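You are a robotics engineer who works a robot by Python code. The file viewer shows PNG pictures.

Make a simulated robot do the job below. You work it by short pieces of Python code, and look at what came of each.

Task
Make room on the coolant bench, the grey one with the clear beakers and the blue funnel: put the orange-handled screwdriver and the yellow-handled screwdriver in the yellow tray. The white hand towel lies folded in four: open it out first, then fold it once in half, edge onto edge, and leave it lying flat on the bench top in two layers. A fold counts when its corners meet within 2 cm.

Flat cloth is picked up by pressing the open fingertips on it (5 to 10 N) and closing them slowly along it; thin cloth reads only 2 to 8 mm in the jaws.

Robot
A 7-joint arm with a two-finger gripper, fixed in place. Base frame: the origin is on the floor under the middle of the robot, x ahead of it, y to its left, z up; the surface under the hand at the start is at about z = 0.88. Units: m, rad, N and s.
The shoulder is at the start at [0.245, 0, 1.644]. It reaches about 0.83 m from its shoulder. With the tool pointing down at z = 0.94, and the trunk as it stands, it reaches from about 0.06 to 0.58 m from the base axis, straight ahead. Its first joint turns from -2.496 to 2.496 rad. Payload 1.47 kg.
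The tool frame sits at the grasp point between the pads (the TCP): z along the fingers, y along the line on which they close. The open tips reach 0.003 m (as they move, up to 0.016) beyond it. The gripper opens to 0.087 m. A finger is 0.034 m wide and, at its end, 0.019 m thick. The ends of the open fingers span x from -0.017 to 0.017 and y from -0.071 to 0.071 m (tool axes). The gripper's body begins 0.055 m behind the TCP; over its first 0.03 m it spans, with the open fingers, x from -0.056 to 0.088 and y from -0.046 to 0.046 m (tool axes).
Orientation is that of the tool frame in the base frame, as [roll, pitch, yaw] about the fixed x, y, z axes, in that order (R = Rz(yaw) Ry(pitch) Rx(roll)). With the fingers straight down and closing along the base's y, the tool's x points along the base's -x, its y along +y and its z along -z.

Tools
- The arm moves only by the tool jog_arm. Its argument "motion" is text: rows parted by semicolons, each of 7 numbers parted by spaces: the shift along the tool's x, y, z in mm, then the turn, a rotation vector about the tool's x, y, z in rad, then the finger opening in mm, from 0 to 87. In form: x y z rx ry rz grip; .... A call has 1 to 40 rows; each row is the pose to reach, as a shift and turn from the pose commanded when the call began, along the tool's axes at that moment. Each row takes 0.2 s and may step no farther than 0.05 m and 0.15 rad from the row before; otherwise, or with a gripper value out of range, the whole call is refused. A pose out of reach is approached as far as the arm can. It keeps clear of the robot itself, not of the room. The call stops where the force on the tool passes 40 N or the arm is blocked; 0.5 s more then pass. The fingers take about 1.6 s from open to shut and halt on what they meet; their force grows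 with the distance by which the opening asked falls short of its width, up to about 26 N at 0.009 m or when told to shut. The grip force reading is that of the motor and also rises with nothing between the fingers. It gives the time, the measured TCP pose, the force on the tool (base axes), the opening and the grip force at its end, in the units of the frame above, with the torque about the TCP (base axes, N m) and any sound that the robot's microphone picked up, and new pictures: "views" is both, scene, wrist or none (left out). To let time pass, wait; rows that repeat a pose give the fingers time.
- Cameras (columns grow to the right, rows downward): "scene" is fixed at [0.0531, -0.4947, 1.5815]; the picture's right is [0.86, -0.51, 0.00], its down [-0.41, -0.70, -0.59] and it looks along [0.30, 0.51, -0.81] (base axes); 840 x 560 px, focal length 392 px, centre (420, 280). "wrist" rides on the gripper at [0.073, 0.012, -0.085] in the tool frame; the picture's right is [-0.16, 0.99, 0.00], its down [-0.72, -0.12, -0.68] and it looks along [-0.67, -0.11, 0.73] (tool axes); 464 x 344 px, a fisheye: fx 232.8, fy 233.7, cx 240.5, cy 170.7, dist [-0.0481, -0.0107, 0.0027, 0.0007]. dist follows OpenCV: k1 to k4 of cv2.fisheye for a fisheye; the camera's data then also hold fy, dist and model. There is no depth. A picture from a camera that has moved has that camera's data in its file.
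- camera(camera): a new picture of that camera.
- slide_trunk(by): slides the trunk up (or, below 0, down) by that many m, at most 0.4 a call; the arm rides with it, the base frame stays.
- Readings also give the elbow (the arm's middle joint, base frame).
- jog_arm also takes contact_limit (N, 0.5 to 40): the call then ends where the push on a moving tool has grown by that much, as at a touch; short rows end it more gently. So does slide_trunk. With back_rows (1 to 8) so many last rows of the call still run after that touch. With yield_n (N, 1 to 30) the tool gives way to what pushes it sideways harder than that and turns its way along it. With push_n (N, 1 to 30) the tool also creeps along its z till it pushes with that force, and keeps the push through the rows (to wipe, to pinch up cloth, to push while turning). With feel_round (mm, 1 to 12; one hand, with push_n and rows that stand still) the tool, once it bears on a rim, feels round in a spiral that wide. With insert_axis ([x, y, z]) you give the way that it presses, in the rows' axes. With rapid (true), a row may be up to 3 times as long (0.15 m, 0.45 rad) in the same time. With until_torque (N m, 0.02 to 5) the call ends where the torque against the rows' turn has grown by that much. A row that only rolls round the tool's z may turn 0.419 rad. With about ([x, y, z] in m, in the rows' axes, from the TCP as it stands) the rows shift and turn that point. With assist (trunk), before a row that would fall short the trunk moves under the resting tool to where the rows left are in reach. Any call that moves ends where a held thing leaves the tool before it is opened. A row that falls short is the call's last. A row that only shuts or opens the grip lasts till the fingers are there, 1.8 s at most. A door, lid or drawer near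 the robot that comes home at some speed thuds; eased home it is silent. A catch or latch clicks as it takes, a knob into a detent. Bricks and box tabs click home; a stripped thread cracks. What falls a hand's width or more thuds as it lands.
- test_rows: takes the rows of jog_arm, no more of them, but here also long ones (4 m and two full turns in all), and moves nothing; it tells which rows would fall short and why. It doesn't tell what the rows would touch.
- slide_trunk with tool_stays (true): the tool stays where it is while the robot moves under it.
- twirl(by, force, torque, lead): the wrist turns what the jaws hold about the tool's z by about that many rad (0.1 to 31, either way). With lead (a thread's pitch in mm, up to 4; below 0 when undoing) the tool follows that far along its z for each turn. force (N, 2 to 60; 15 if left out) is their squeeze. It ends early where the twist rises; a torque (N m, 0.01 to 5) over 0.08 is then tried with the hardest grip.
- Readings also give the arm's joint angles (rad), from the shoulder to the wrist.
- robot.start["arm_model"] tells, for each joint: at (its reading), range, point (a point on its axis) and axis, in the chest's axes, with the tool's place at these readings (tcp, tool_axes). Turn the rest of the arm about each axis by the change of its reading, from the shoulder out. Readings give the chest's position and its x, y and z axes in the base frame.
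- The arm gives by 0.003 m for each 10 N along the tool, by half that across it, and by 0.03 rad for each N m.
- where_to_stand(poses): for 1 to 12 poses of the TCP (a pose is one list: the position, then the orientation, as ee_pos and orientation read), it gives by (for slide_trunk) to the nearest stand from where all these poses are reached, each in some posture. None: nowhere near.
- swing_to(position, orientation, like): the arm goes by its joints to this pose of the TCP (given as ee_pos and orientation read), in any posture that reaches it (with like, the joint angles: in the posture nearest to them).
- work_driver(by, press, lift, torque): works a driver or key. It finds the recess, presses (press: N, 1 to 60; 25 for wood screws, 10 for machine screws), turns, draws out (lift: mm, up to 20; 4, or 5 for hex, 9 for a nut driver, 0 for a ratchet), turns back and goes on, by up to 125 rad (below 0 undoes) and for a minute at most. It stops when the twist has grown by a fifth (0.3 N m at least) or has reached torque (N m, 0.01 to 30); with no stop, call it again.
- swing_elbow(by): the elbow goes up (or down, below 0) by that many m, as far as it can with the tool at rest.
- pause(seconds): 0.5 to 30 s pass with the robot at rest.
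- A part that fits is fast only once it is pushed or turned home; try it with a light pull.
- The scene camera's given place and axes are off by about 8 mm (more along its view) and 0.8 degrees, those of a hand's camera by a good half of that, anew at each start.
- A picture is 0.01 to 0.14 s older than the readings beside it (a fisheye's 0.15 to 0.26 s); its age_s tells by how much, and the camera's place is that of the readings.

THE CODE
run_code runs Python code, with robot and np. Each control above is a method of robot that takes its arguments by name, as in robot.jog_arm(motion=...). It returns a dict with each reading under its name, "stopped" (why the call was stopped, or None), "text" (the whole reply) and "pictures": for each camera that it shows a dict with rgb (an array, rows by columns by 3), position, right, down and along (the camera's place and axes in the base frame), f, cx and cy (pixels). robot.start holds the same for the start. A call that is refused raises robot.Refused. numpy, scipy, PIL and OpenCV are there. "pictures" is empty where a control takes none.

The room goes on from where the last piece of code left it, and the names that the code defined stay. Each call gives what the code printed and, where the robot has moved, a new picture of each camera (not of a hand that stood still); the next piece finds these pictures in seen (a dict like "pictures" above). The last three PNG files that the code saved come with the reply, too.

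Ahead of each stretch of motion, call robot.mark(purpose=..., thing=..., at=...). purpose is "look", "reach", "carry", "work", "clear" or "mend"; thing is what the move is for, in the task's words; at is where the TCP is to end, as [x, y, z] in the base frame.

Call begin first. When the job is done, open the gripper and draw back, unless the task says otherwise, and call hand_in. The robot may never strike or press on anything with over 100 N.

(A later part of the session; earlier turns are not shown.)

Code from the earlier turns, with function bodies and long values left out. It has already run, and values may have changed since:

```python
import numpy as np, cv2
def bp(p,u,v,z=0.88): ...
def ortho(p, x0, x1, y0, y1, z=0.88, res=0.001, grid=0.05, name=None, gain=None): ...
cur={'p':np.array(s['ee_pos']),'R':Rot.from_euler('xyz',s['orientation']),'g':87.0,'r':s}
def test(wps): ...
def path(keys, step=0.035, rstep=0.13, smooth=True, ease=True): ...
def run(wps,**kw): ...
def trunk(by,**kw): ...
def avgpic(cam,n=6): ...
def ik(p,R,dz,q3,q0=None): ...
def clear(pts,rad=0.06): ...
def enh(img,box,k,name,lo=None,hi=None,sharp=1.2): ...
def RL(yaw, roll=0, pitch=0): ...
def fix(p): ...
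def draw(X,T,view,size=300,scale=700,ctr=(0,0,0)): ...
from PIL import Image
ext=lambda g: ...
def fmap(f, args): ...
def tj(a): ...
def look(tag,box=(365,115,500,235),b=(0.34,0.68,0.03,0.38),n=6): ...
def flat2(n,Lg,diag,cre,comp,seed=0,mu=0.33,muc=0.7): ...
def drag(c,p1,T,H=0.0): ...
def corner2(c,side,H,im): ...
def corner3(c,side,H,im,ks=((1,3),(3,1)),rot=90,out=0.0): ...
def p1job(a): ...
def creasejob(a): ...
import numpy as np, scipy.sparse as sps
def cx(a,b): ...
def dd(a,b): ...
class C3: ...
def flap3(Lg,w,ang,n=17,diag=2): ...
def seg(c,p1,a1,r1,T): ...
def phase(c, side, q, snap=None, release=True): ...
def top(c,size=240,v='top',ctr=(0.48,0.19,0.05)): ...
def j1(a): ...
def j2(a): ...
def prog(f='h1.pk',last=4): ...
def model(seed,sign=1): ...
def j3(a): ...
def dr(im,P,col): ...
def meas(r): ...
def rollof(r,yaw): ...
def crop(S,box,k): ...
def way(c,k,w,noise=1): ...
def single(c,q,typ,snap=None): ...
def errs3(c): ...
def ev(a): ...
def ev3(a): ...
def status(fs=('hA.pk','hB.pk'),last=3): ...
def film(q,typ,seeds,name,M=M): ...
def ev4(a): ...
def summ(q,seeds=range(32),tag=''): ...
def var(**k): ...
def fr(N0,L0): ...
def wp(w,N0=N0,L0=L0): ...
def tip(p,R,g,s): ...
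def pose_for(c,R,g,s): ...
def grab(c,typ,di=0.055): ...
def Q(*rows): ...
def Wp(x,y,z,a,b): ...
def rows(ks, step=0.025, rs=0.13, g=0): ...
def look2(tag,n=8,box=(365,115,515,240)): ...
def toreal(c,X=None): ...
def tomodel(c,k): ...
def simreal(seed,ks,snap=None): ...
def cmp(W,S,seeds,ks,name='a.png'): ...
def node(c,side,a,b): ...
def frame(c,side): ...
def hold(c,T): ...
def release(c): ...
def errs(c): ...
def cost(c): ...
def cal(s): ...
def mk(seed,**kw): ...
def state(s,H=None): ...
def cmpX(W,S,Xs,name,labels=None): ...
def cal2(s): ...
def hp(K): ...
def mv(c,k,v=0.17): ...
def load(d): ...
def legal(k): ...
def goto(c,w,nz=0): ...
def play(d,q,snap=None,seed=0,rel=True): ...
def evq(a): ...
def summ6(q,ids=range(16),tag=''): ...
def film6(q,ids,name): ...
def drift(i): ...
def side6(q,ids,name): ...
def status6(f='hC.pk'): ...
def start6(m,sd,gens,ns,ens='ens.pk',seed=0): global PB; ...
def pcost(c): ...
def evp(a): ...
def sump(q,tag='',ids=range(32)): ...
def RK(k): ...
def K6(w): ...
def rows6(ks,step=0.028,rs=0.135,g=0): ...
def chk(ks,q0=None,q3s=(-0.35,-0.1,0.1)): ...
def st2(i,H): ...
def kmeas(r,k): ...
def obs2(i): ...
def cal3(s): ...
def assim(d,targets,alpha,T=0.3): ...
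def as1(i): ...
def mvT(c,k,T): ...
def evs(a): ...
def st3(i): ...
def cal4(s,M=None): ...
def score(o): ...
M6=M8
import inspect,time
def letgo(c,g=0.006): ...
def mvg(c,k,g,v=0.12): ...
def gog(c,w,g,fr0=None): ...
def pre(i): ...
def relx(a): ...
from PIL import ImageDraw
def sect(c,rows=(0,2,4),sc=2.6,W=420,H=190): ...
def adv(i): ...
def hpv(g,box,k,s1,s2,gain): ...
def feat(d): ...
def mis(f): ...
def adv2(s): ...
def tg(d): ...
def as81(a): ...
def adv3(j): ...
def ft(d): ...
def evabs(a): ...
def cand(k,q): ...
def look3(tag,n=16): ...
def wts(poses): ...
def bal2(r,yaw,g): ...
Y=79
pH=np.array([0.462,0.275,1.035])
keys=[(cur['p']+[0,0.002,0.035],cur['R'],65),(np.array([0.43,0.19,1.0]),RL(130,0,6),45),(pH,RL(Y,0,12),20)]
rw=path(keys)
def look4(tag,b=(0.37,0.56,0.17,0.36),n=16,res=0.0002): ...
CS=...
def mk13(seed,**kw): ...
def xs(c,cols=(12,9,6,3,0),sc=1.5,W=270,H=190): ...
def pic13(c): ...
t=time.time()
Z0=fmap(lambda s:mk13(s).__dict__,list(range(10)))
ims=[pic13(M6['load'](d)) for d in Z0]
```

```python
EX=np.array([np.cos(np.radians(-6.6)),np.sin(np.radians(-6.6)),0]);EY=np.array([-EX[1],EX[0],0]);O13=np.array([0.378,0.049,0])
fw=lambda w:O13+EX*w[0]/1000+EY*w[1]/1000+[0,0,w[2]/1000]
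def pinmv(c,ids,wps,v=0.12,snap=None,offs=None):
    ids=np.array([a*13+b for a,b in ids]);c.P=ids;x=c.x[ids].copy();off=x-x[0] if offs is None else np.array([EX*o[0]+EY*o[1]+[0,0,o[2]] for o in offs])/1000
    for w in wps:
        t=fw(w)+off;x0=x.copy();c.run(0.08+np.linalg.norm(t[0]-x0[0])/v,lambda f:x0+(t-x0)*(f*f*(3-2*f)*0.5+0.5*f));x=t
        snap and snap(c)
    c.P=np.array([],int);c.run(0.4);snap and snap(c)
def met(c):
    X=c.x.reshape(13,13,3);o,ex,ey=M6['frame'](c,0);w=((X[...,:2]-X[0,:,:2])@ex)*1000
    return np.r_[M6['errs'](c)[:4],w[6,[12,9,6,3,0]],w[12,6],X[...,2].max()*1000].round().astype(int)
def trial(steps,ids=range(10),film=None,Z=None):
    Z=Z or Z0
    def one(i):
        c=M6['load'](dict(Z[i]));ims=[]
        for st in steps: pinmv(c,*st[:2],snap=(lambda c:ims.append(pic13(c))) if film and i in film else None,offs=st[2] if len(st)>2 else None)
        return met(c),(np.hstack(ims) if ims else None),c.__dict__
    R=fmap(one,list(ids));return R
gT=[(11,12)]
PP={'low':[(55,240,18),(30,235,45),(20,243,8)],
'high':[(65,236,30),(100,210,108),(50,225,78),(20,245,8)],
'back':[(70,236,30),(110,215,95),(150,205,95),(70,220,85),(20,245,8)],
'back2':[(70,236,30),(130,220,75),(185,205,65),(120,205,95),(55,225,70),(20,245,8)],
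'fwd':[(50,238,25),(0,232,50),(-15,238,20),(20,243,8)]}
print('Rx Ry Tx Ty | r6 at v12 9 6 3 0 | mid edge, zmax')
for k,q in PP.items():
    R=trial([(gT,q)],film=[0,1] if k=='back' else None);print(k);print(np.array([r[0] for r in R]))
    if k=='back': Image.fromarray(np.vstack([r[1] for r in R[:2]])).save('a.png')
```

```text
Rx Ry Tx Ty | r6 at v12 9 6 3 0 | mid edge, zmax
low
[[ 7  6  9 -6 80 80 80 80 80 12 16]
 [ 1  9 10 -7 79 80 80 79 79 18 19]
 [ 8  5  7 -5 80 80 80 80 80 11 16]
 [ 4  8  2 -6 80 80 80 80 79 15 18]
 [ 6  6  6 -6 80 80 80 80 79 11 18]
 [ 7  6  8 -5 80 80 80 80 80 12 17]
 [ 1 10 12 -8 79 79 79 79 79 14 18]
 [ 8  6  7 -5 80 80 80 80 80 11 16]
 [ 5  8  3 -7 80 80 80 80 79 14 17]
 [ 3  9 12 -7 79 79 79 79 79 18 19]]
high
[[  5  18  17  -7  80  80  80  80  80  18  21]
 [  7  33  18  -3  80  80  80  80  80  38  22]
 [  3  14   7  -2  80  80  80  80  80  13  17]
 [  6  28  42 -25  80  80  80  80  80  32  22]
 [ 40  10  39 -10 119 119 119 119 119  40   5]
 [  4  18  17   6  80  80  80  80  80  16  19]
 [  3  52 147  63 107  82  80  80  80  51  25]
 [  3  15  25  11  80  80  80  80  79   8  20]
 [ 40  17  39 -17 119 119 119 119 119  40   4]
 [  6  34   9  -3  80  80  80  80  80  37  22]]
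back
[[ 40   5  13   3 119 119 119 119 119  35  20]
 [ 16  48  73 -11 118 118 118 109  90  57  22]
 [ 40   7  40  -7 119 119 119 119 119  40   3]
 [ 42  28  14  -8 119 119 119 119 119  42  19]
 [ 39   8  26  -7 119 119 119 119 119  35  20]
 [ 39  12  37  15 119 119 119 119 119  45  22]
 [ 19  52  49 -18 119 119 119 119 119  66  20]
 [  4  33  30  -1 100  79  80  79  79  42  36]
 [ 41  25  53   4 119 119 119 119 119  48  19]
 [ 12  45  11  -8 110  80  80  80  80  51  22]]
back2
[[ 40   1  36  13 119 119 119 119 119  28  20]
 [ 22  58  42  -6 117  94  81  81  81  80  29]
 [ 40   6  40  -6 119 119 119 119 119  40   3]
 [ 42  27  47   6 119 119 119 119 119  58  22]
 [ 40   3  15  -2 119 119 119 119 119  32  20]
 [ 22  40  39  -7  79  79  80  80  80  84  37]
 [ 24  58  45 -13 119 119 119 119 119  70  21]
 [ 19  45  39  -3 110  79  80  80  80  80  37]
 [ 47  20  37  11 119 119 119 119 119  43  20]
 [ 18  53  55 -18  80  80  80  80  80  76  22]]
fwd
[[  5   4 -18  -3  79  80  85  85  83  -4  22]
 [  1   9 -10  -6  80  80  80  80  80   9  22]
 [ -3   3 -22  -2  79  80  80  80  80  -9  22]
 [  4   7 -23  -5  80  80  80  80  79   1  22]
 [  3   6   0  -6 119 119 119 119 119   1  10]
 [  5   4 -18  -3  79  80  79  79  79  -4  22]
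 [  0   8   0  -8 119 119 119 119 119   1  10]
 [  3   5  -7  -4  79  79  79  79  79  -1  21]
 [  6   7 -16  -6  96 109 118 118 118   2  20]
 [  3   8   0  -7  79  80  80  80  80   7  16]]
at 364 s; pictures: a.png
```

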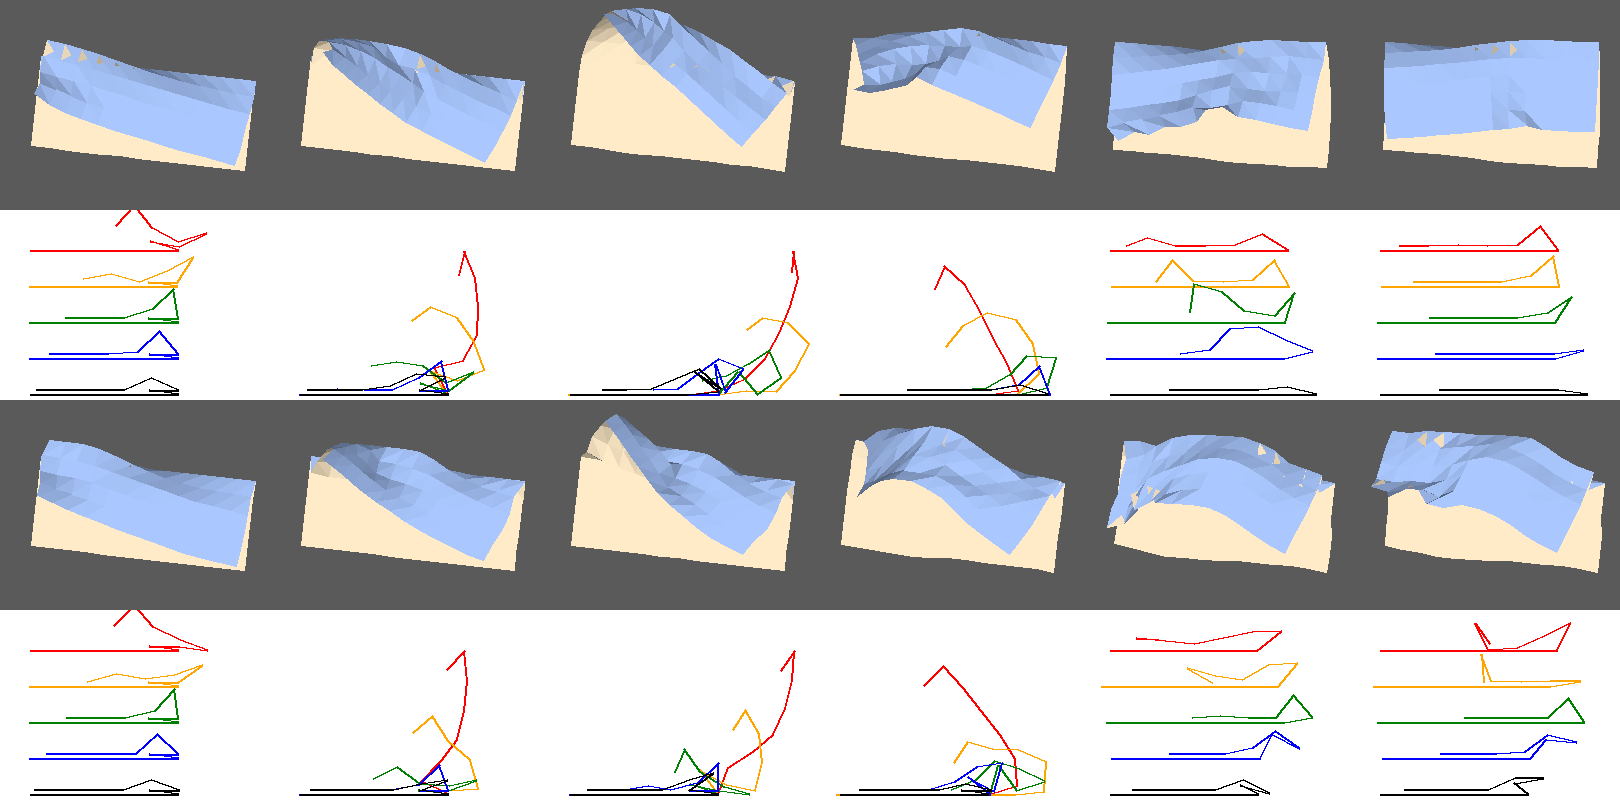

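```python
def flaptest(a):
    Lg,k,dg=a;c=M6['C3'](n=13,dt=4e-4,Lg=Lg,diag=dg,comp=0.8,shear=0.006,muc=0.9,th=0.0025,org=(0,0));X=c.x.reshape(13,13,3).copy()
    for i in range(k): X[i,:,0]=2*k*c.h-X[i,:,0];X[i,:,2]=0.003
    c.X=np.ascontiguousarray(X.reshape(-1,3).T);c.lp=np.linalg.norm(c.x[c.e0]-c.x[c.e1],axis=1);bd=c.bd;c.bd=0;c.bend();c.bd=bd;c.damp=15;c.run(1.0);return round(c.x[6,0]*1000),round(c.x[:,2].max()*1000)
A=[(Lg,k,1) for k in (1,2,3) for Lg in (0.009,0.011,0.013,0.0145,0.016,0.018)]
for a,r_ in zip(A,fmap(flaptest,A)): print(a,r_)
print('Rx Ry Tx Ty | r6 at v12 9 6 3 0 | mid edge, zmax')
R=trial([([(12,12)],[(0,246,1)])]);print('drag');print(np.array([np.r_[r[0],r[2]['X'][0,12]*1000] for r in R]).astype(int))
def dragpin(i):
    c=M6['load'](Z0[i]);ids=np.array([168,12]);c.P=ids;x0=c.x[ids].copy();t=x0.copy();t[0]=fw((0,250,1));c.run(0.6,lambda f:x0+(t-x0)*f);c.P=np.array([],int);c.run(0.4);return met(c)
print(np.array(fmap(dragpin,list(range(10)))))
```

```text
(0.009, 1, 1) (40, 2)
(0.011, 1, 1) (40, 2)
(0.013, 1, 1) (40, 2)
(0.0145, 1, 1) (0, 0)
(0.016, 1, 1) (0, 0)
(0.018, 1, 1) (0, 0)
(0.009, 2, 1) (79, 2)
(0.011, 2, 1) (79, 2)
(0.013, 2, 1) (79, 2)
(0.0145, 2, 1) (79, 4)
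(0.016, 2, 1) (78, 8)
(0.018, 2, 1) (77, 11)
(0.009, 3, 1) (119, 2)
(0.011, 3, 1) (119, 2)
(0.013, 3, 1) (119, 2)
(0.0145, 3, 1) (119, 3)
(0.016, 3, 1) (118, 6)
(0.018, 3, 1) (117, 9)
Rx Ry Tx Ty | r6 at v12 9 6 3 0 | mid edge, zmax
drag
[[  7   6  10  -6  80  80  80  80  80  13  17 404]
 [  3  11  34  -9  79  79  79  79  79  21  22 390]
 [  7   6   8  -5  80  80  80  80  80  10  16 403]
 [  4   9  23  -8  79  79  79  79  79  19  21 394]
 [  6   6   5  -6  80  80  80  80  79  11  17 405]
 [  7   7  11  -6  80  80  80  80  79  13  17 404]
 [  2  11  37  -9  79  79  79  79  79  19  22 390]
 [  7   6  12  -6  80  80  80  80  80  13  17 402]
 [  5   9   6  -7  80  80  80  80  79  18  19 405]
 [  4  11  31  -8  79  79  79  79  79  21  22 387]]
[[  6   8   6  -7  80  80  80  80  80  10  16]
 [  2  14   7 -11  79  80  79  79  79  21  21]
 [  6   7   4  -7  80  80  80  80  79   7  14]
 [  4  11   5 -10  80  80  80  80  79  17  19]
 [  6   8   4  -8  80  80  80  80  79   9  18]
 [  6   8   6  -7  80  80  80  80  80  11  16]
 [  1  13   7 -11  79  79  79  79  79  16  18]
 [  6   7   5  -7  80  80  80  80  80  10  15]
 [  5  11   5  -9  80  80  80  80  79  17  18]
 [  3  13   5 -11  79  80  80  80  79  19  19]]
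at 364 s; pictures: none, as the robot has not moved
```

```python
def mk14(seed):
    r=np.random.RandomState(100+seed)
    P=dict(n=13,dt=4e-4,Lg=r.uniform(0.0135,0.018),diag=r.choice([0,1,2]),comp=r.uniform(0.5,1.0),shear=np.exp(r.uniform(np.log(0.002),np.log(0.015))),muc=r.uniform(0.7,1.2),mu=r.uniform(0.28,0.4),th=0.0025)
    c=M6['C3'](seed=seed,org=(0,0),**P);c.par=P;h=c.h;ks=sorted(CS);A=np.array([CS[k] for k in ks],float);X=np.zeros((13,13,3))
    for v in range(13):
        a=np.radians([np.interp(v,ks,A[:,j]) for j in range(12)]);X[1:,v,0]=np.cumsum(np.cos(a))*h;X[1:,v,2]=np.cumsum(np.sin(a))*h;X[:,v,1]=v*h
    X[:,:,2]=np.maximum(X[:,:,2],0);X[6:,:,2]=np.maximum(X[6:,:,2],0.003);X[6:,:,1]+=np.linspace(0.001,0.004,7)[:,None]
    th=np.radians(-6.6);Rz=np.array([[np.cos(th),-np.sin(th)],[np.sin(th),np.cos(th)]]);X[:,:,:2]=X[:,:,:2]@Rz.T+[0.378,0.049]
    c.X=np.ascontiguousarray(X.reshape(-1,3).T);c.lp=np.linalg.norm(c.x[c.e0]-c.x[c.e1],axis=1);c.free=np.ones(c.N,bool)
    bd=c.bd;c.bd=0;c.bend();c.bd=bd;c.damp=60;c.run(0.15)
    ids=np.array([156,143,157,144,158,145]);x0=c.x[ids].copy();rad=np.array([2,2,1,1,0,0])*h;piv=x0[[4,5,4,5,4,5]];c.P=ids;c.damp=15
    c.run(0.5,lambda f:piv+rad[:,None]*(-EY*np.cos(f*2.95)+np.array([0,0,1])*np.sin(f*2.95)));c.P=np.array([],int);c.damp=10;c.run(0.4);c.damp=2.5;c.k0=np.zeros(6);return c.__dict__
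Zall=fmap(mk14,list(range(30)))
for d in Zall: p=d['par'];print(round(p['Lg'],4),round(p['shear'],3),round(p['muc'],2),p['diag'],met(M6['load'](d)))
Z1=[d for d in Zall if met(M6['load'](d))[4:7].max()<90 and met(M6['load'](d))[1]>60 and met(M6['load'](d))[2]>30];print(len(Z1))
ims=[pic13(M6['load'](d)) for d in (Z1*3)[:10]];Image.fromarray(np.vstack([np.hstack(ims[:5]),np.hstack(ims[5:])])).save('a.png')
```

```text
0.0159 0.003 0.79 0 [  4  10  45  -4  85 108 119 119 119  30  23]
0.0158 0.015 0.7 1 [ 5 11 39 -8 80 79 80 80 79 23 22]
0.0162 0.004 0.96 2 [-5 16 42 -5 80 80 80 80 80 25 23]
0.0154 0.012 0.94 1 [ 4 29 40 -8 80 79 80 80 79 24 22]
0.0142 0.005 0.9 1 [-3 53 42 -5 80 79 80 80 80 24 28]
0.0139 0.007 1.16 2 [ 3  9 42 -6 80 79 80 80 79 25 22]
0.0135 0.007 1.13 1 [15 87 42 -5 80 79 80 79 79 24 33]
0.0142 0.002 1.15 1 [ 7 84 41 -4 80 79 79 80 80 25 30]
0.0146 0.007 0.8 1 [-3 53 40 -6 80 79 80 80 80 24 29]
0.0163 0.006 0.92 1 [-1 11 40 -6 80 80 80 80 80 24 25]
0.014 0.014 1.13 1 [17 88 40 -7 80 79 79 79 79 24 35]
0.0163 0.011 0.85 0 [  6  10  43  -7  80  81  88 110 113  23  38]
0.0152 0.011 0.94 0 [ 2 11 43 -7 80 79 80 80 80 24 22]
0.0173 0.012 0.82 2 [  4  11  41  -8 119 119 119 119 119  23  20]
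0.0142 0.002 0.71 2 [21 70 41 -4 80 80 80 80 80 26 33]
0.0144 0.006 1.06 2 [ 3 10 42 -5 80 79 80 80 79 25 22]
0.0152 0.006 0.91 0 [ 3 11 42 -6 80 79 80 80 80 24 22]
0.0155 0.003 0.72 0 [18 23 42 -4 80 80 80 80 80 25 27]
0.0177 0.012 1.02 1 [ 3 11 36 -8 80 80 80 80 80 22 32]
0.0173 0.002 1.19 2 [  5   8  42  -4 119 119 119 119 119  24  20]
0.0166 0.006 1.0 2 [ 0 11 42 -6 80 80 80 80 80 25 22]
0.014 0.01 0.83 0 [15 35 43 -8 80 79 80 80 79 24 22]
0.0142 0.011 0.81 2 [ 7 14 42 -7 80 79 79 80 79 24 22]
0.0166 0.008 1.06 2 [  7  10  42  -6  80  80  85 103 115  24  38]
0.014 0.007 0.98 1 [15 87 42 -6 80 79 80 79 78 24 34]
0.0158 0.011 0.72 2 [ 3 11 42 -7 80 80 80 80 79 24 22]
0.014 0.003 0.86 2 [39 38 41 -3 80 79 79 80 80 26 22]
0.0159 0.008 1.19 2 [ 3 18 42 -6 80 80 80 80 79 25 22]
0.0174 0.004 0.96 1 [-4 11 38 -6 80 80 80 80 80 23 31]
0.0161 0.006 0.8 0 [  5  10  42  -6  80  80  84  96 109  23  39]
5
at 364 s; pictures: a.png
```

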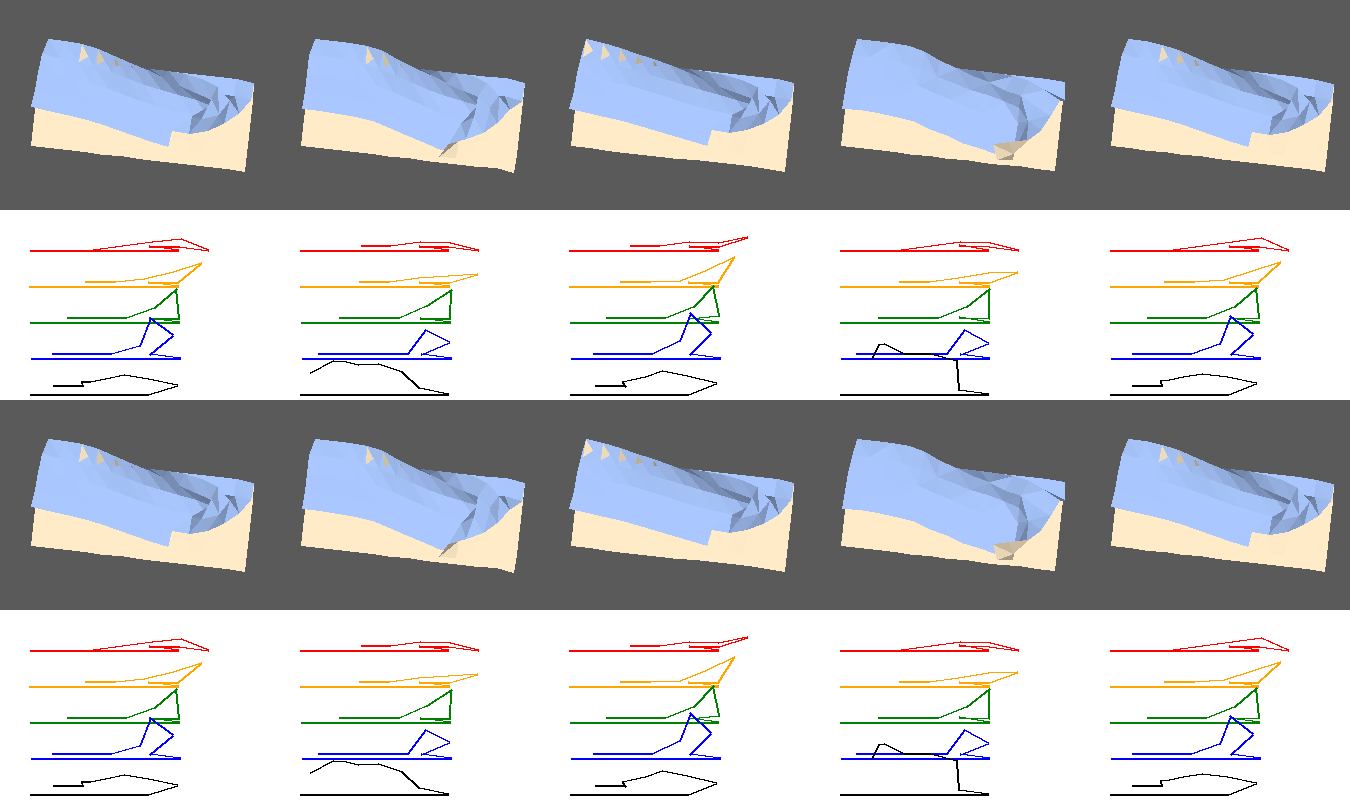

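```python
Z1=[d for d in Zall if d['par']['Lg']<0.0156 and met(M6['load'](d))[4:7].max()<90 and met(M6['load'](d))[2]>30 and met(M6['load'](d))[0]<25];print(len(Z1))
def tent(r,vs):
    ids=[];offs=[]
    for v in vs:
        for dr,o in ((0,(0,0)),(1,(-4,-19.4)),(-1,(4,-19.4))): ids.append((r+dr,v));offs.append((o[0],(v-vs[0])*19.83,o[1]))
    return ids,offs
def cst(c):
    X=c.x.reshape(13,13,3);m=met(c);f=lambda v:40*np.log1p(v/40)
    dT=np.linalg.norm(X[12,12,:2]-X[0,12,:2])*1000;dRr=np.linalg.norm(X[12,3,:2]-X[0,3,:2])*1000
    return f(dT)+0.7*f(dRr)+0.3*f(abs(m[9]))+0.5*np.abs(m[4:9]-119).mean()+0.3*max(X[:,5:,2].max()*1000-12,0)
def runT(q,i,g=(11,[12]),start=(60,241,20),snap=None):
    c=M6['load'](Z1[i%len(Z1)]);ids,offs=tent(*g);W=np.array(q,float).reshape(-1,3).copy();W[:,2]=np.maximum(W[:,2],21)
    W+=np.random.RandomState(i).randn(*W.shape)*[2,2,1]
    pinmv(c,ids,[start]+list(W),offs=offs,snap=snap,v=0.15);return c
def tq(q,n=14,**kw):
    R=fmap(lambda i:(lambda c:(met(c),cst(c)))(runT(q,i,**kw)),list(range(n)));M=np.array([r[0] for r in R])
    print('cost %.0f'%np.mean([r[1] for r in R]),'Tx',M[:,2],'Ty',M[:,3].mean().round(),'Rx',M[:,0],'r6L',M[:,4],'r6M',M[:,6],'mid',M[:,9].mean().round(),'z',M[:,10].mean().round())
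t=time.time()
for q in ([(40,238,50),(18,243,35)],[(20,236,60),(-20,238,40),(18,243,35)],[(0,232,70),(-25,236,45),(20,240,50),(20,243,30)],[(30,228,90),(-15,236,55),(20,243,30)]): tq(q)
print('bulge grips')
for v in (2,5,8):
    y=v*19.83+2
    for q in ([(95,y,58),(79,y,24)],[(110,y,58),(60,y,45),(79,y,24)],[(70,y,52),(45,y,30),(85,y,24)]): tq(q,g=(8,[v,v+1]),start=(90,y,26))
print(time.time()-t)
```

```text
15
cost 34 Tx [ 3 -5  5  2  1 -4  2  3  2  2 -3  9 -2  0] Ty -8.0 Rx [ 5  3  4 13  0  6 12  2  3  4  1  1  3  3] r6L [119  80  80  80  80  80  80 115  80  80  96 119  80  80] r6M [119  80  80  80  80  80  80 119  79  80 119 119  80  80] mid 8.0 z 20.0
cost 32 Tx [  0   4   3   2 -33  -9   3   3 -32 -30   1   8 -31 -16] Ty -6.0 Rx [ 3 -1  4  1  1 -1 -1  0 -2  3  0  0  1 -7] r6L [119  86  92  80  83  86  81 119  84  85 119 118  85  98] r6M [119  97 110  80 115  99  80 119  99 106 119 118  82  98] mid -9.0 z 19.0
cost 36 Tx [  3 -35   4 -12  11 -34   2   1   5 -25   1   6   2   4] Ty -5.0 Rx [ 1 -2  2 -3  2 -2 -4 -4 -2 -1 -4 -1 -1 -2] r6L [114  82  86  80  83  82  82 119  84  89 119 118  82  81] r6M [113  94  92  80 109  93  80 110  97 100 110 118  80  80] mid -14.0 z 20.0
cost 37 Tx [ -5   5 -10   3 -32   5   5 -32 -17 -30   0   6   6   4] Ty -7.0 Rx [  0  -2   1  -6   1  -2 -15   1  -2  -1  -2   0   0 -13] r6L [111  86  82  80  83  86  83  84  94  85 119 118  86 103] r6M [114  96  88  80 109  98  80  81 105 101 110 118  84 101] mid -12.0 z 21.0
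bulge grips
cost 75 Tx [39 42 41 41 42 42 41 42 41 41 42 43 42 41] Ty -3.0 Rx [58 41 33 60 89 52 28 29 22 35 28 15 56 40] r6L [119  80  80  79  80  98  80  80  79  80  79  79  80  80] r6M [119  79  79  79  79 119  79  79  79  79  79  79  81  79] mid 38.0 z 21.0
cost 75 Tx [39 41 41 41 42 35 36 44 42 41 39 53 40 41] Ty 3.0 Rx [65 55 41 37 25 63 33 62 43 49 55 51 54 46] r6L [119  80  80  80  81  74  75 119  80  80 118 117  80  80] r6M [119  80  79  80  80  84  91 119  80  80 119 117  81  80] mid 41.0 z 28.0
cost 69 Tx [36 42 41 42 42 36 34 34 42 42 36 43 33 41] Ty -2.0 Rx [30 32 29 37 23 29 19 32 26 26 29 34 33 31] r6L [ 86  79  80  80  80  76  75 119  79  79 119  82  80  79] r6M [110  81  80  81  80  82  88 119  79  83 119 118  81  81] mid 32.0 z 27.0
cost 67 Tx [40 42 42 40 41 41 42 45 42 42 52 47 42 52] Ty -8.0 Rx [ 40   8  10  44 -22  14  42  32   1   8  21   5  38  27] r6L [119  80  80  79  79 119  80 119  80  80  87 119  80  89] r6M [119  79  79  79  79 119  80 119  79  79 119 119  86 119] mid 40.0 z 20.0
cost 72 Tx [43 43 42 42 41 42 44 54 44 41 46 54 51 44] Ty -4.0 Rx [47 33 30 35  6 35 29 41 14 25 31 13 42 45] r6L [ 82  97  81  80 119  81  83 119  82  81 119 118  89  83] r6M [112 119  76  86 119 110 106 106  99  82 118 118  86  82] mid 48.0 z 25.0
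cost 66 Tx [38 44 43 40 40 42 42 45 41 41 46 50 40 43] Ty -5.0 Rx [  7   6   5  20 -18   5  19  13   2   4   7   3  13   7] r6L [ 78  80  82  80  79  80  80 119  81  80 119 119  79  81] r6M [ 86  80  81  82  80  81  82 119  99  82 119 119  82  81] mid 34.0 z 26.0
cost 60 Tx [59 34 37 33 30 51 38 60 42 40 35 51 44 41] Ty -11.0 Rx [ 9  6  5 20  1  5  5  3  3  4  5  1  6  6] r6L [119  80  84  79  80 119  85 119  80  87 119 119  81  95] r6M [119  79  80  79  79 119  80 119  79  79 118 119 102 119] mid 26.0 z 23.0
cost 65 Tx [67 55 70 55 37 64 64 78 44 58 66 47 83 72] Ty -11.0 Rx [24  7  5 25  1 18 35 10  3  5  9  2 10 16] r6L [119 119 118 119 119 119 119 119 119 119 119  92 119 119] r6M [119 119 119 119 119 119 119 119 119 119 119 119 119 119] mid 38.0 z 26.0
cost 61 Tx [43 42 41 42 38 39 40 43 41 42 44 49 36 38] Ty -9.0 Rx [ 2  0  1 13 -7  1 15  1  0  0  1  0  3  1] r6L [119  80  80  80  79  79  79 119  79  81 119 119  80 119] r6M [119  80  80  79  82  80  79 119  79  80 119 119  87 119] mid 24.0 z 25.0
101.73008346557617
at 364 s; pictures: none, as the robot has not moved
```

```python
def cma(m,sd,fn,gens,ns=4,lam=10,seed=0,tmax=270):
    rs=np.random.RandomState(seed);m=np.array(m,float).ravel();C=np.diag(np.array(sd,float).ravel()**2) if np.ndim(sd)==1 or np.shape(sd)[0]!=len(m) else sd;t0=time.time()
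    for g in range(gens):
        t1=time.time();Zs=rs.multivariate_normal(np.zeros(len(m)),C,lam);Q=np.vstack([m+Zs,m-Zs]);ids=rs.randint(0,1000,ns)
        F=np.array(fmap(fn,[(q,s) for q in Q for s in ids])).reshape(len(Q),-1);F=np.where(np.isfinite(F),F,150).mean(1)
        o=np.argsort(F)[:6];w=np.log(6.5)-np.log(np.arange(1,7));w/=w.sum();D=Q[o]-m;C=0.88*C+0.12*(D.T*w)@D;m=m+0.9*w@D
        print(g,round(F.mean()),round(F.min()),m.round().astype(int))
        if time.time()-t0+(time.time()-t1)>tmax: break
    return m,C
fT=lambda a:cst(runT(a[0],a[1]))
mT,CT=cma([(35,232,75),(-5,236,55),(30,238,60),(20,243,32)],[(22,10,18),(18,8,16),(22,8,18),(5,3,5)],fT,6)
```

```text
0 44 22 [ 35 228  66   3 239  55  53 234  53  21 242  34]
1 40 20 [ 14 225  52  15 237  52  54 228  49  20 242  36]
2 32 22 [  5 229  46   9 236  40  42 230  39  24 242  35]
3 29 16 [ 30 229  46   6 239  29  40 231  28  28 241  36]
at 364 s; pictures: none, as the robot has not moved
```

```python
mT,CT=cma(mT,CT,fT,6,seed=1,tmax=250);tq(mT,n=30)
```

```text
0 37 27 [ 16 226  34   3 233  16  43 225  22  28 242  36]
1 25 12 [  8 226  39  -7 233  15  45 224  28  28 243  34]
2 30 11 [ 24 230  51 -10 234  24  40 227  19  25 242  37]
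3 27 12 [ 18 229  49  -7 232  22  52 231  12  23 241  39]
cost 21 Tx [  2 -14   4   2 -14   0   2   7 -26   3   6  11   5 -17   2   2   3   3
   2 -17   2 -34   6 -27   0   8   9   3   3   0] Ty -5.0 Rx [7 3 8 8 2 9 5 0 1 7 3 0 2 3 5 7 3 7 8 2 7 6 0 1 6 3 0 3 0 5] r6L [119  98 119 119  80 119 119 119  80 119 119 119 119  97 119 119  80 119
 119  80 119  80 119  79 119 119 119 119 119 119] r6M [119 119 119 119  80 119 119 119  80 119 119 119 119 115 119 119  80 119
 119  80 119  80 119  79 119 119 119 119 119 119] mid 5.0 z 15.0
at 364 s; pictures: none, as the robot has not moved
```

```python
def corner(p,R,g,s): return np.array(p)+R.apply([0.017,s*(0.0265+1.03*g/1000)/2,ext(g)])
def pose_c(c,R,g,s): return np.array(c)-R.apply([0.017,s*(0.0265+1.03*g/1000)/2,ext(g)])
Wf=fix(W91);pts91=dict(L=(80+943/4,299/4),J=(80+748/4,329/4),T=(80+747/4,367/4),P=(80+505/4,406/4),F=(80+327/4,434/4))
pts91={k:(v[0]-0.375,v[1]-0.375) for k,v in pts91.items()}
for k,uv in pts91.items(): print(k,bp(Wf,*uv,z=0.883).round(4))
Y=91;g0=30;R1=RL(Y,0,12)
pC=pose_c([0.4055,0.280,0.8825],R1,g0,1);print(pC,corner(pC,R1,g0,-1))
robot.mark(purpose='reach',thing='white hand towel',at=[float(v) for v in pC.round(3)])
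rw=path([(pC+[0.004,-0.004,0.03],R1,g0),(pC+[0,0,0.012],R1,g0)],step=0.025);print(test(rw))
r=run(rw);look4(92,b=(0.38,0.54,0.22,0.36),res=0.00015)
```

```text
L [0.4048 0.2857 0.883 ]
J [0.4409 0.2819 0.883 ]
T [0.4435 0.2901 0.883 ]
P [0.4886 0.2821 0.883 ]
F [0.5241 0.2731 0.883 ]
[0.43396317 0.29381845 0.90160172] [0.46289126 0.28100177 0.8825    ]
every row is in reach
{'stopped': None, 'time': 364.9, 'ee_pos': [0.4338, 0.293, 0.9133], 'orientation': [3.139, 0.206, -1.553], 'wrist_force': [0.2, 0.5, 0.7], 'opening': 0.0323, 'gripper_force': 4.6, 'elbow': [0.3506, 0.1131, 1.1507], 'joint angles': [-1.037, 0.079, 0.093, 0.333, 0.298, -0.468, -0.602], 'chest position': [-0.0001, 0.0006, 1.4613]}
['ft_torque: [-0.04, -0.02, 0.02]', "joints allow a turn about the tool's z of: [4.014, -2.618]"]
at 365 s; pictures: scene, wrist, a.png, b.png, c.png
```

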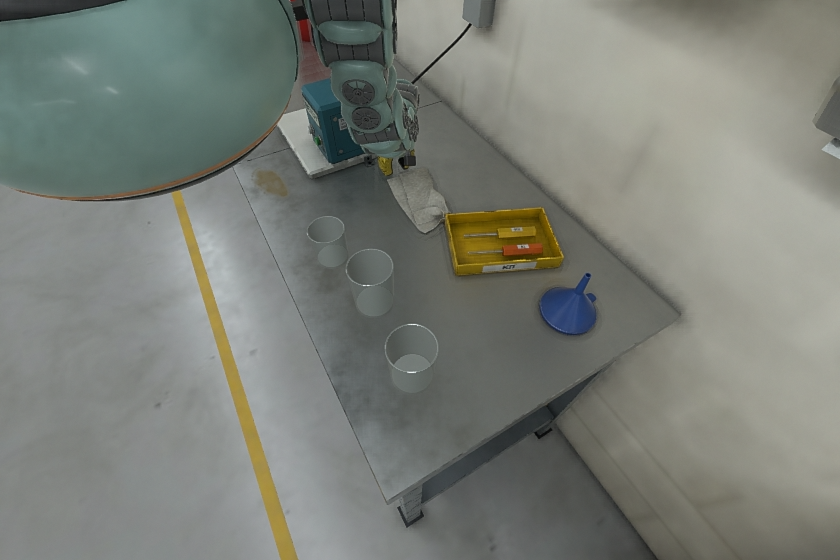

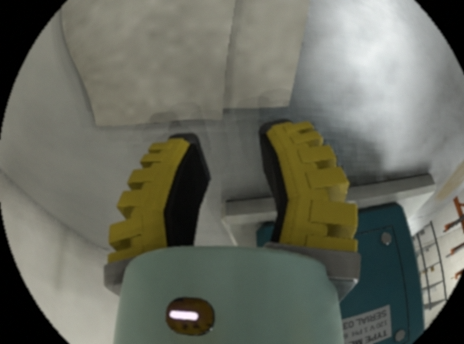

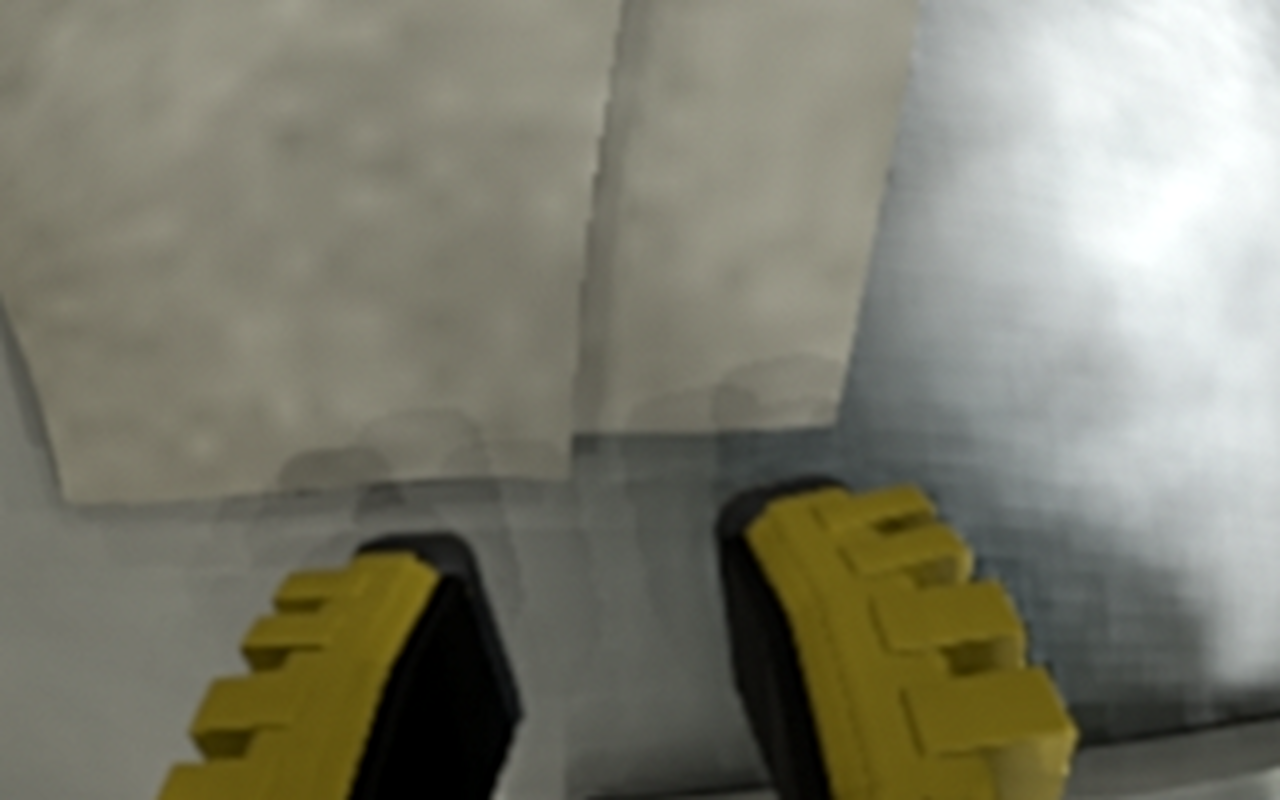

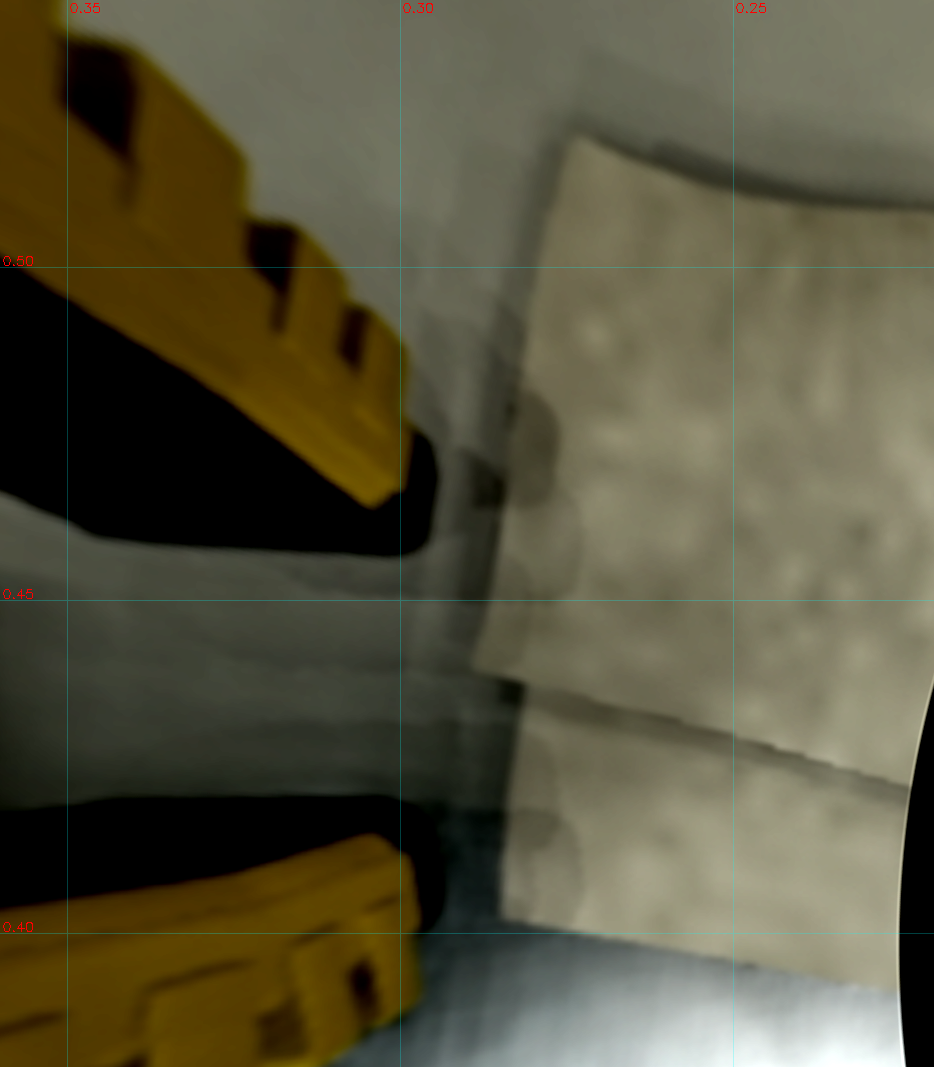

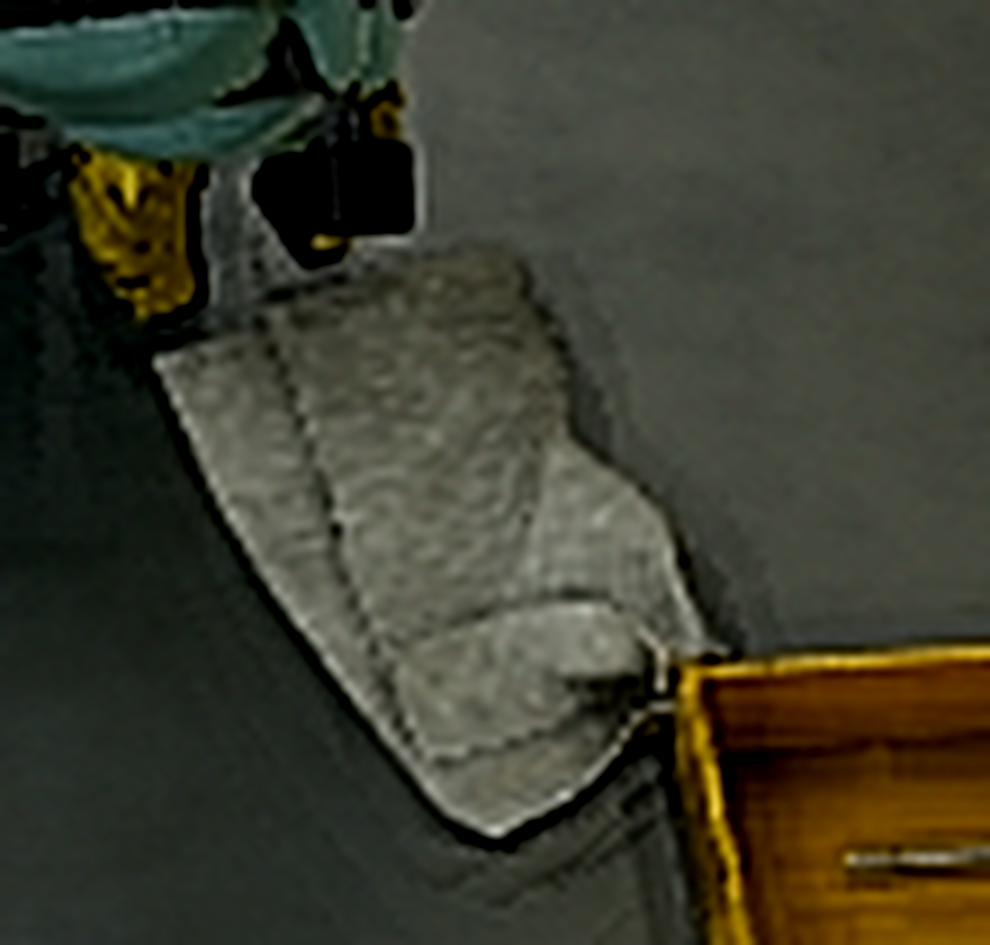

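```python
pC2=pC+[-0.002,-0.0035,0]
r=run([(pC2+[0,0,0.007],R1,g0),(pC2+[0,0,0.003],R1,g0)])
W93=avgpic('wrist',16)
Image.fromarray(ortho(fix(W93),0.385,0.505,0.24,0.33,z=0.8835,res=0.0001,gain=(40,170))).save('b.png');enh(W93['rgb'],(130,70,330,170),6,'a.png',sharp=0.8)
```

```text
{'stopped': None, 'time': 365.8, 'ee_pos': [0.4307, 0.2882, 0.9045], 'orientation': [3.138, 0.205, -1.555], 'wrist_force': [-1.0, -0.2, 0.4], 'opening': 0.0323, 'gripper_force': 4.3, 'elbow': [0.3478, 0.1084, 1.1474], 'joint angles': [-1.04, 0.077, 0.093, 0.325, 0.298, -0.454, -0.611], 'chest position': [-0.0001, 0.0006, 1.4613]}
['ft_torque: [0.01, 0.04, 0.01]', "joints allow a turn about the tool's z of: [4.014, -2.618]"]
at 366 s; pictures: scene, wrist, b.png, a.png
```

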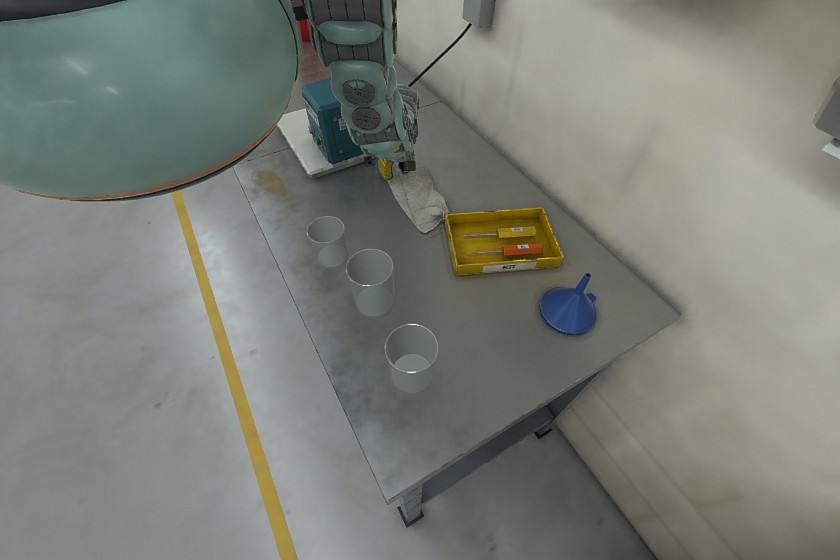

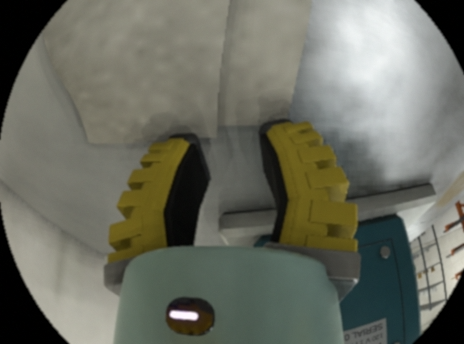

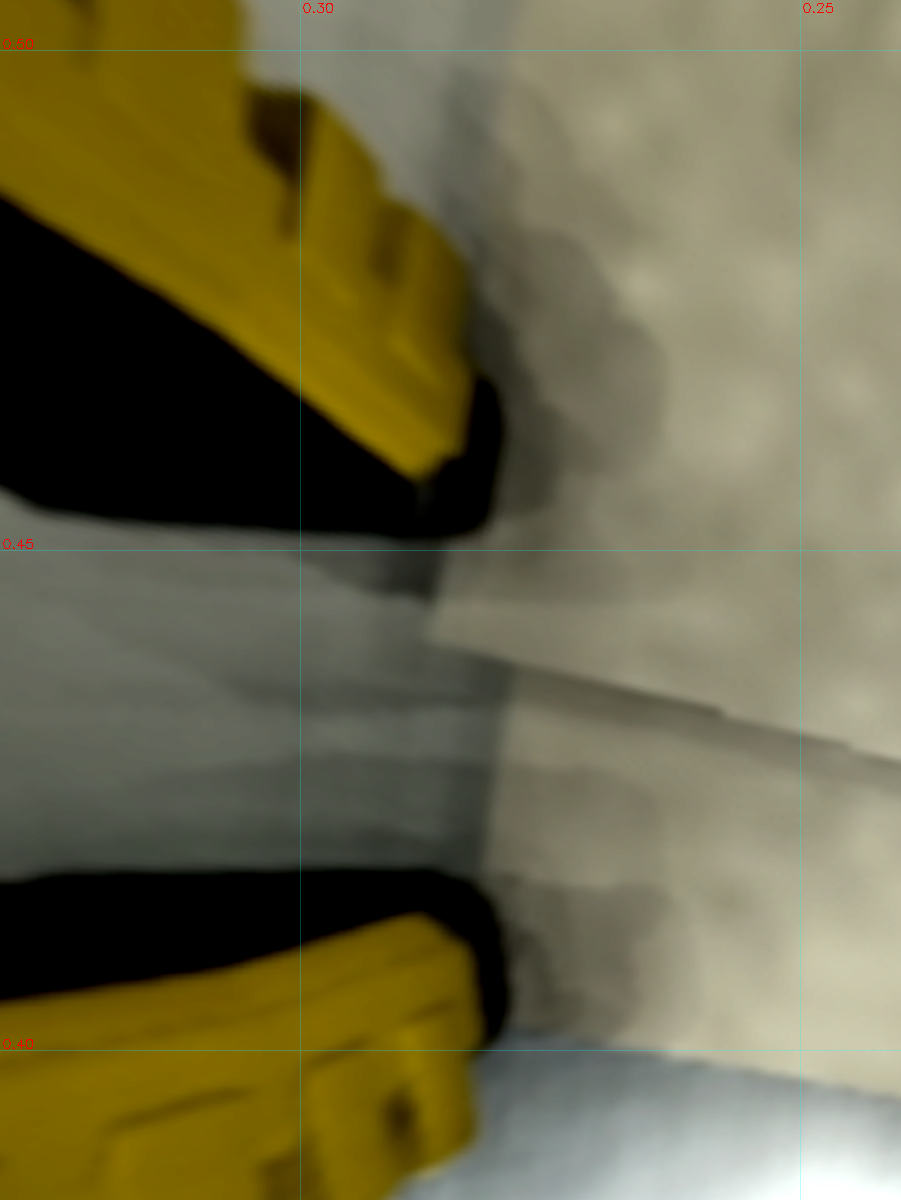

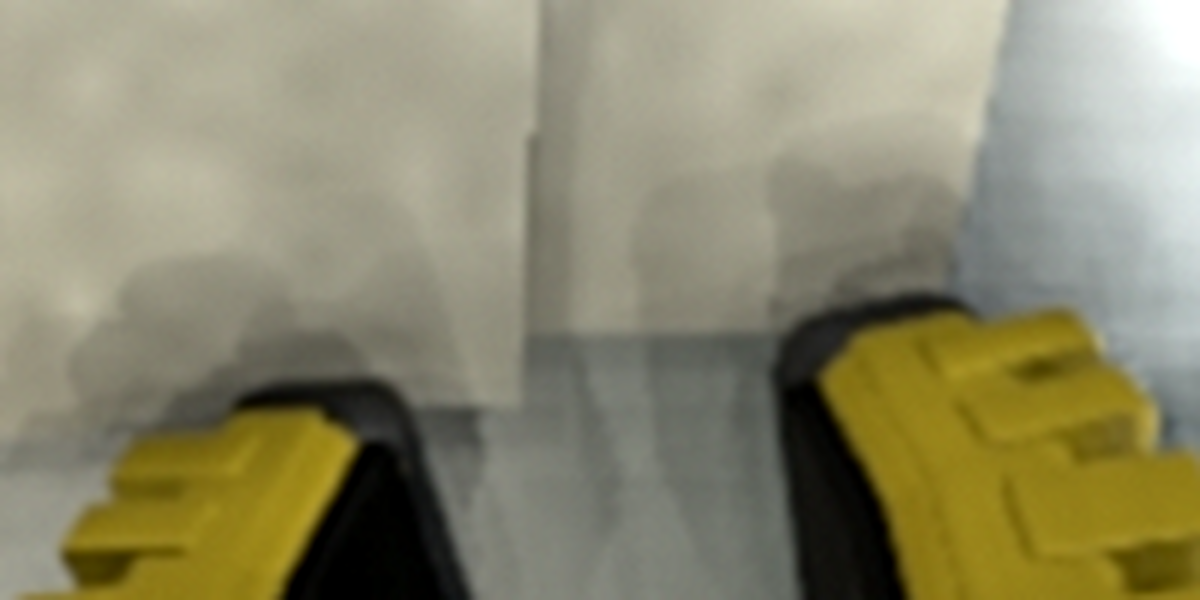

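```python
pC3=pC2+[0.0005,0.002,0]
r=run([(pC3+[0,0,0.001],R1,g0),(pC3+[0,0,-0.002],R1,g0),(pC3+[0,0,-0.005],R1,g0)],contact_limit=3)
print(bal2(r,Y,g0),rollof(r,Y))
W94=avgpic('wrist',16)
Image.fromarray(ortho(fix(W94),0.385,0.505,0.24,0.33,z=0.8835,res=0.0001,gain=(40,170))).save('b.png');enh(W94['rgb'],(70,40,330,170),5,'a.png',sharp=0.8)
```

```text
{'stopped': "stopped in row 3: the force on the tool changed by as much as was asked; the commanded pose now lies on the row's line, as far along as the tool got", 'time': 367.8, 'ee_pos': [0.4314, 0.2916, 0.8993], 'orientation': [3.138, 0.206, -1.555], 'wrist_force': [-0.3, 0.2, 1.2], 'opening': 0.0323, 'gripper_force': 4.2, 'elbow': [0.3476, 0.1118, 1.1449], 'joint angles': [-1.045, 0.084, 0.089, 0.309, 0.293, -0.44, -0.62], 'chest position': [0.0, 0.0007, 1.4613]}
['ft_torque: [-0.01, 0.0, -0.01]', "joints allow a turn about the tool's z of: [4.014, -2.443]", "stopped in row 3: the force on the tool changed by as much as was asked; the commanded pose now lies on the row's line, as far along as the tool got"]
(np.float64(1.2), np.float64(-3.8), np.float64(0.3), 'half span', 28.7) (np.float64(0.18642427265873865), np.float64(11.71987868486205))
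at 368 s; pictures: scene, wrist, b.png, a.png
```

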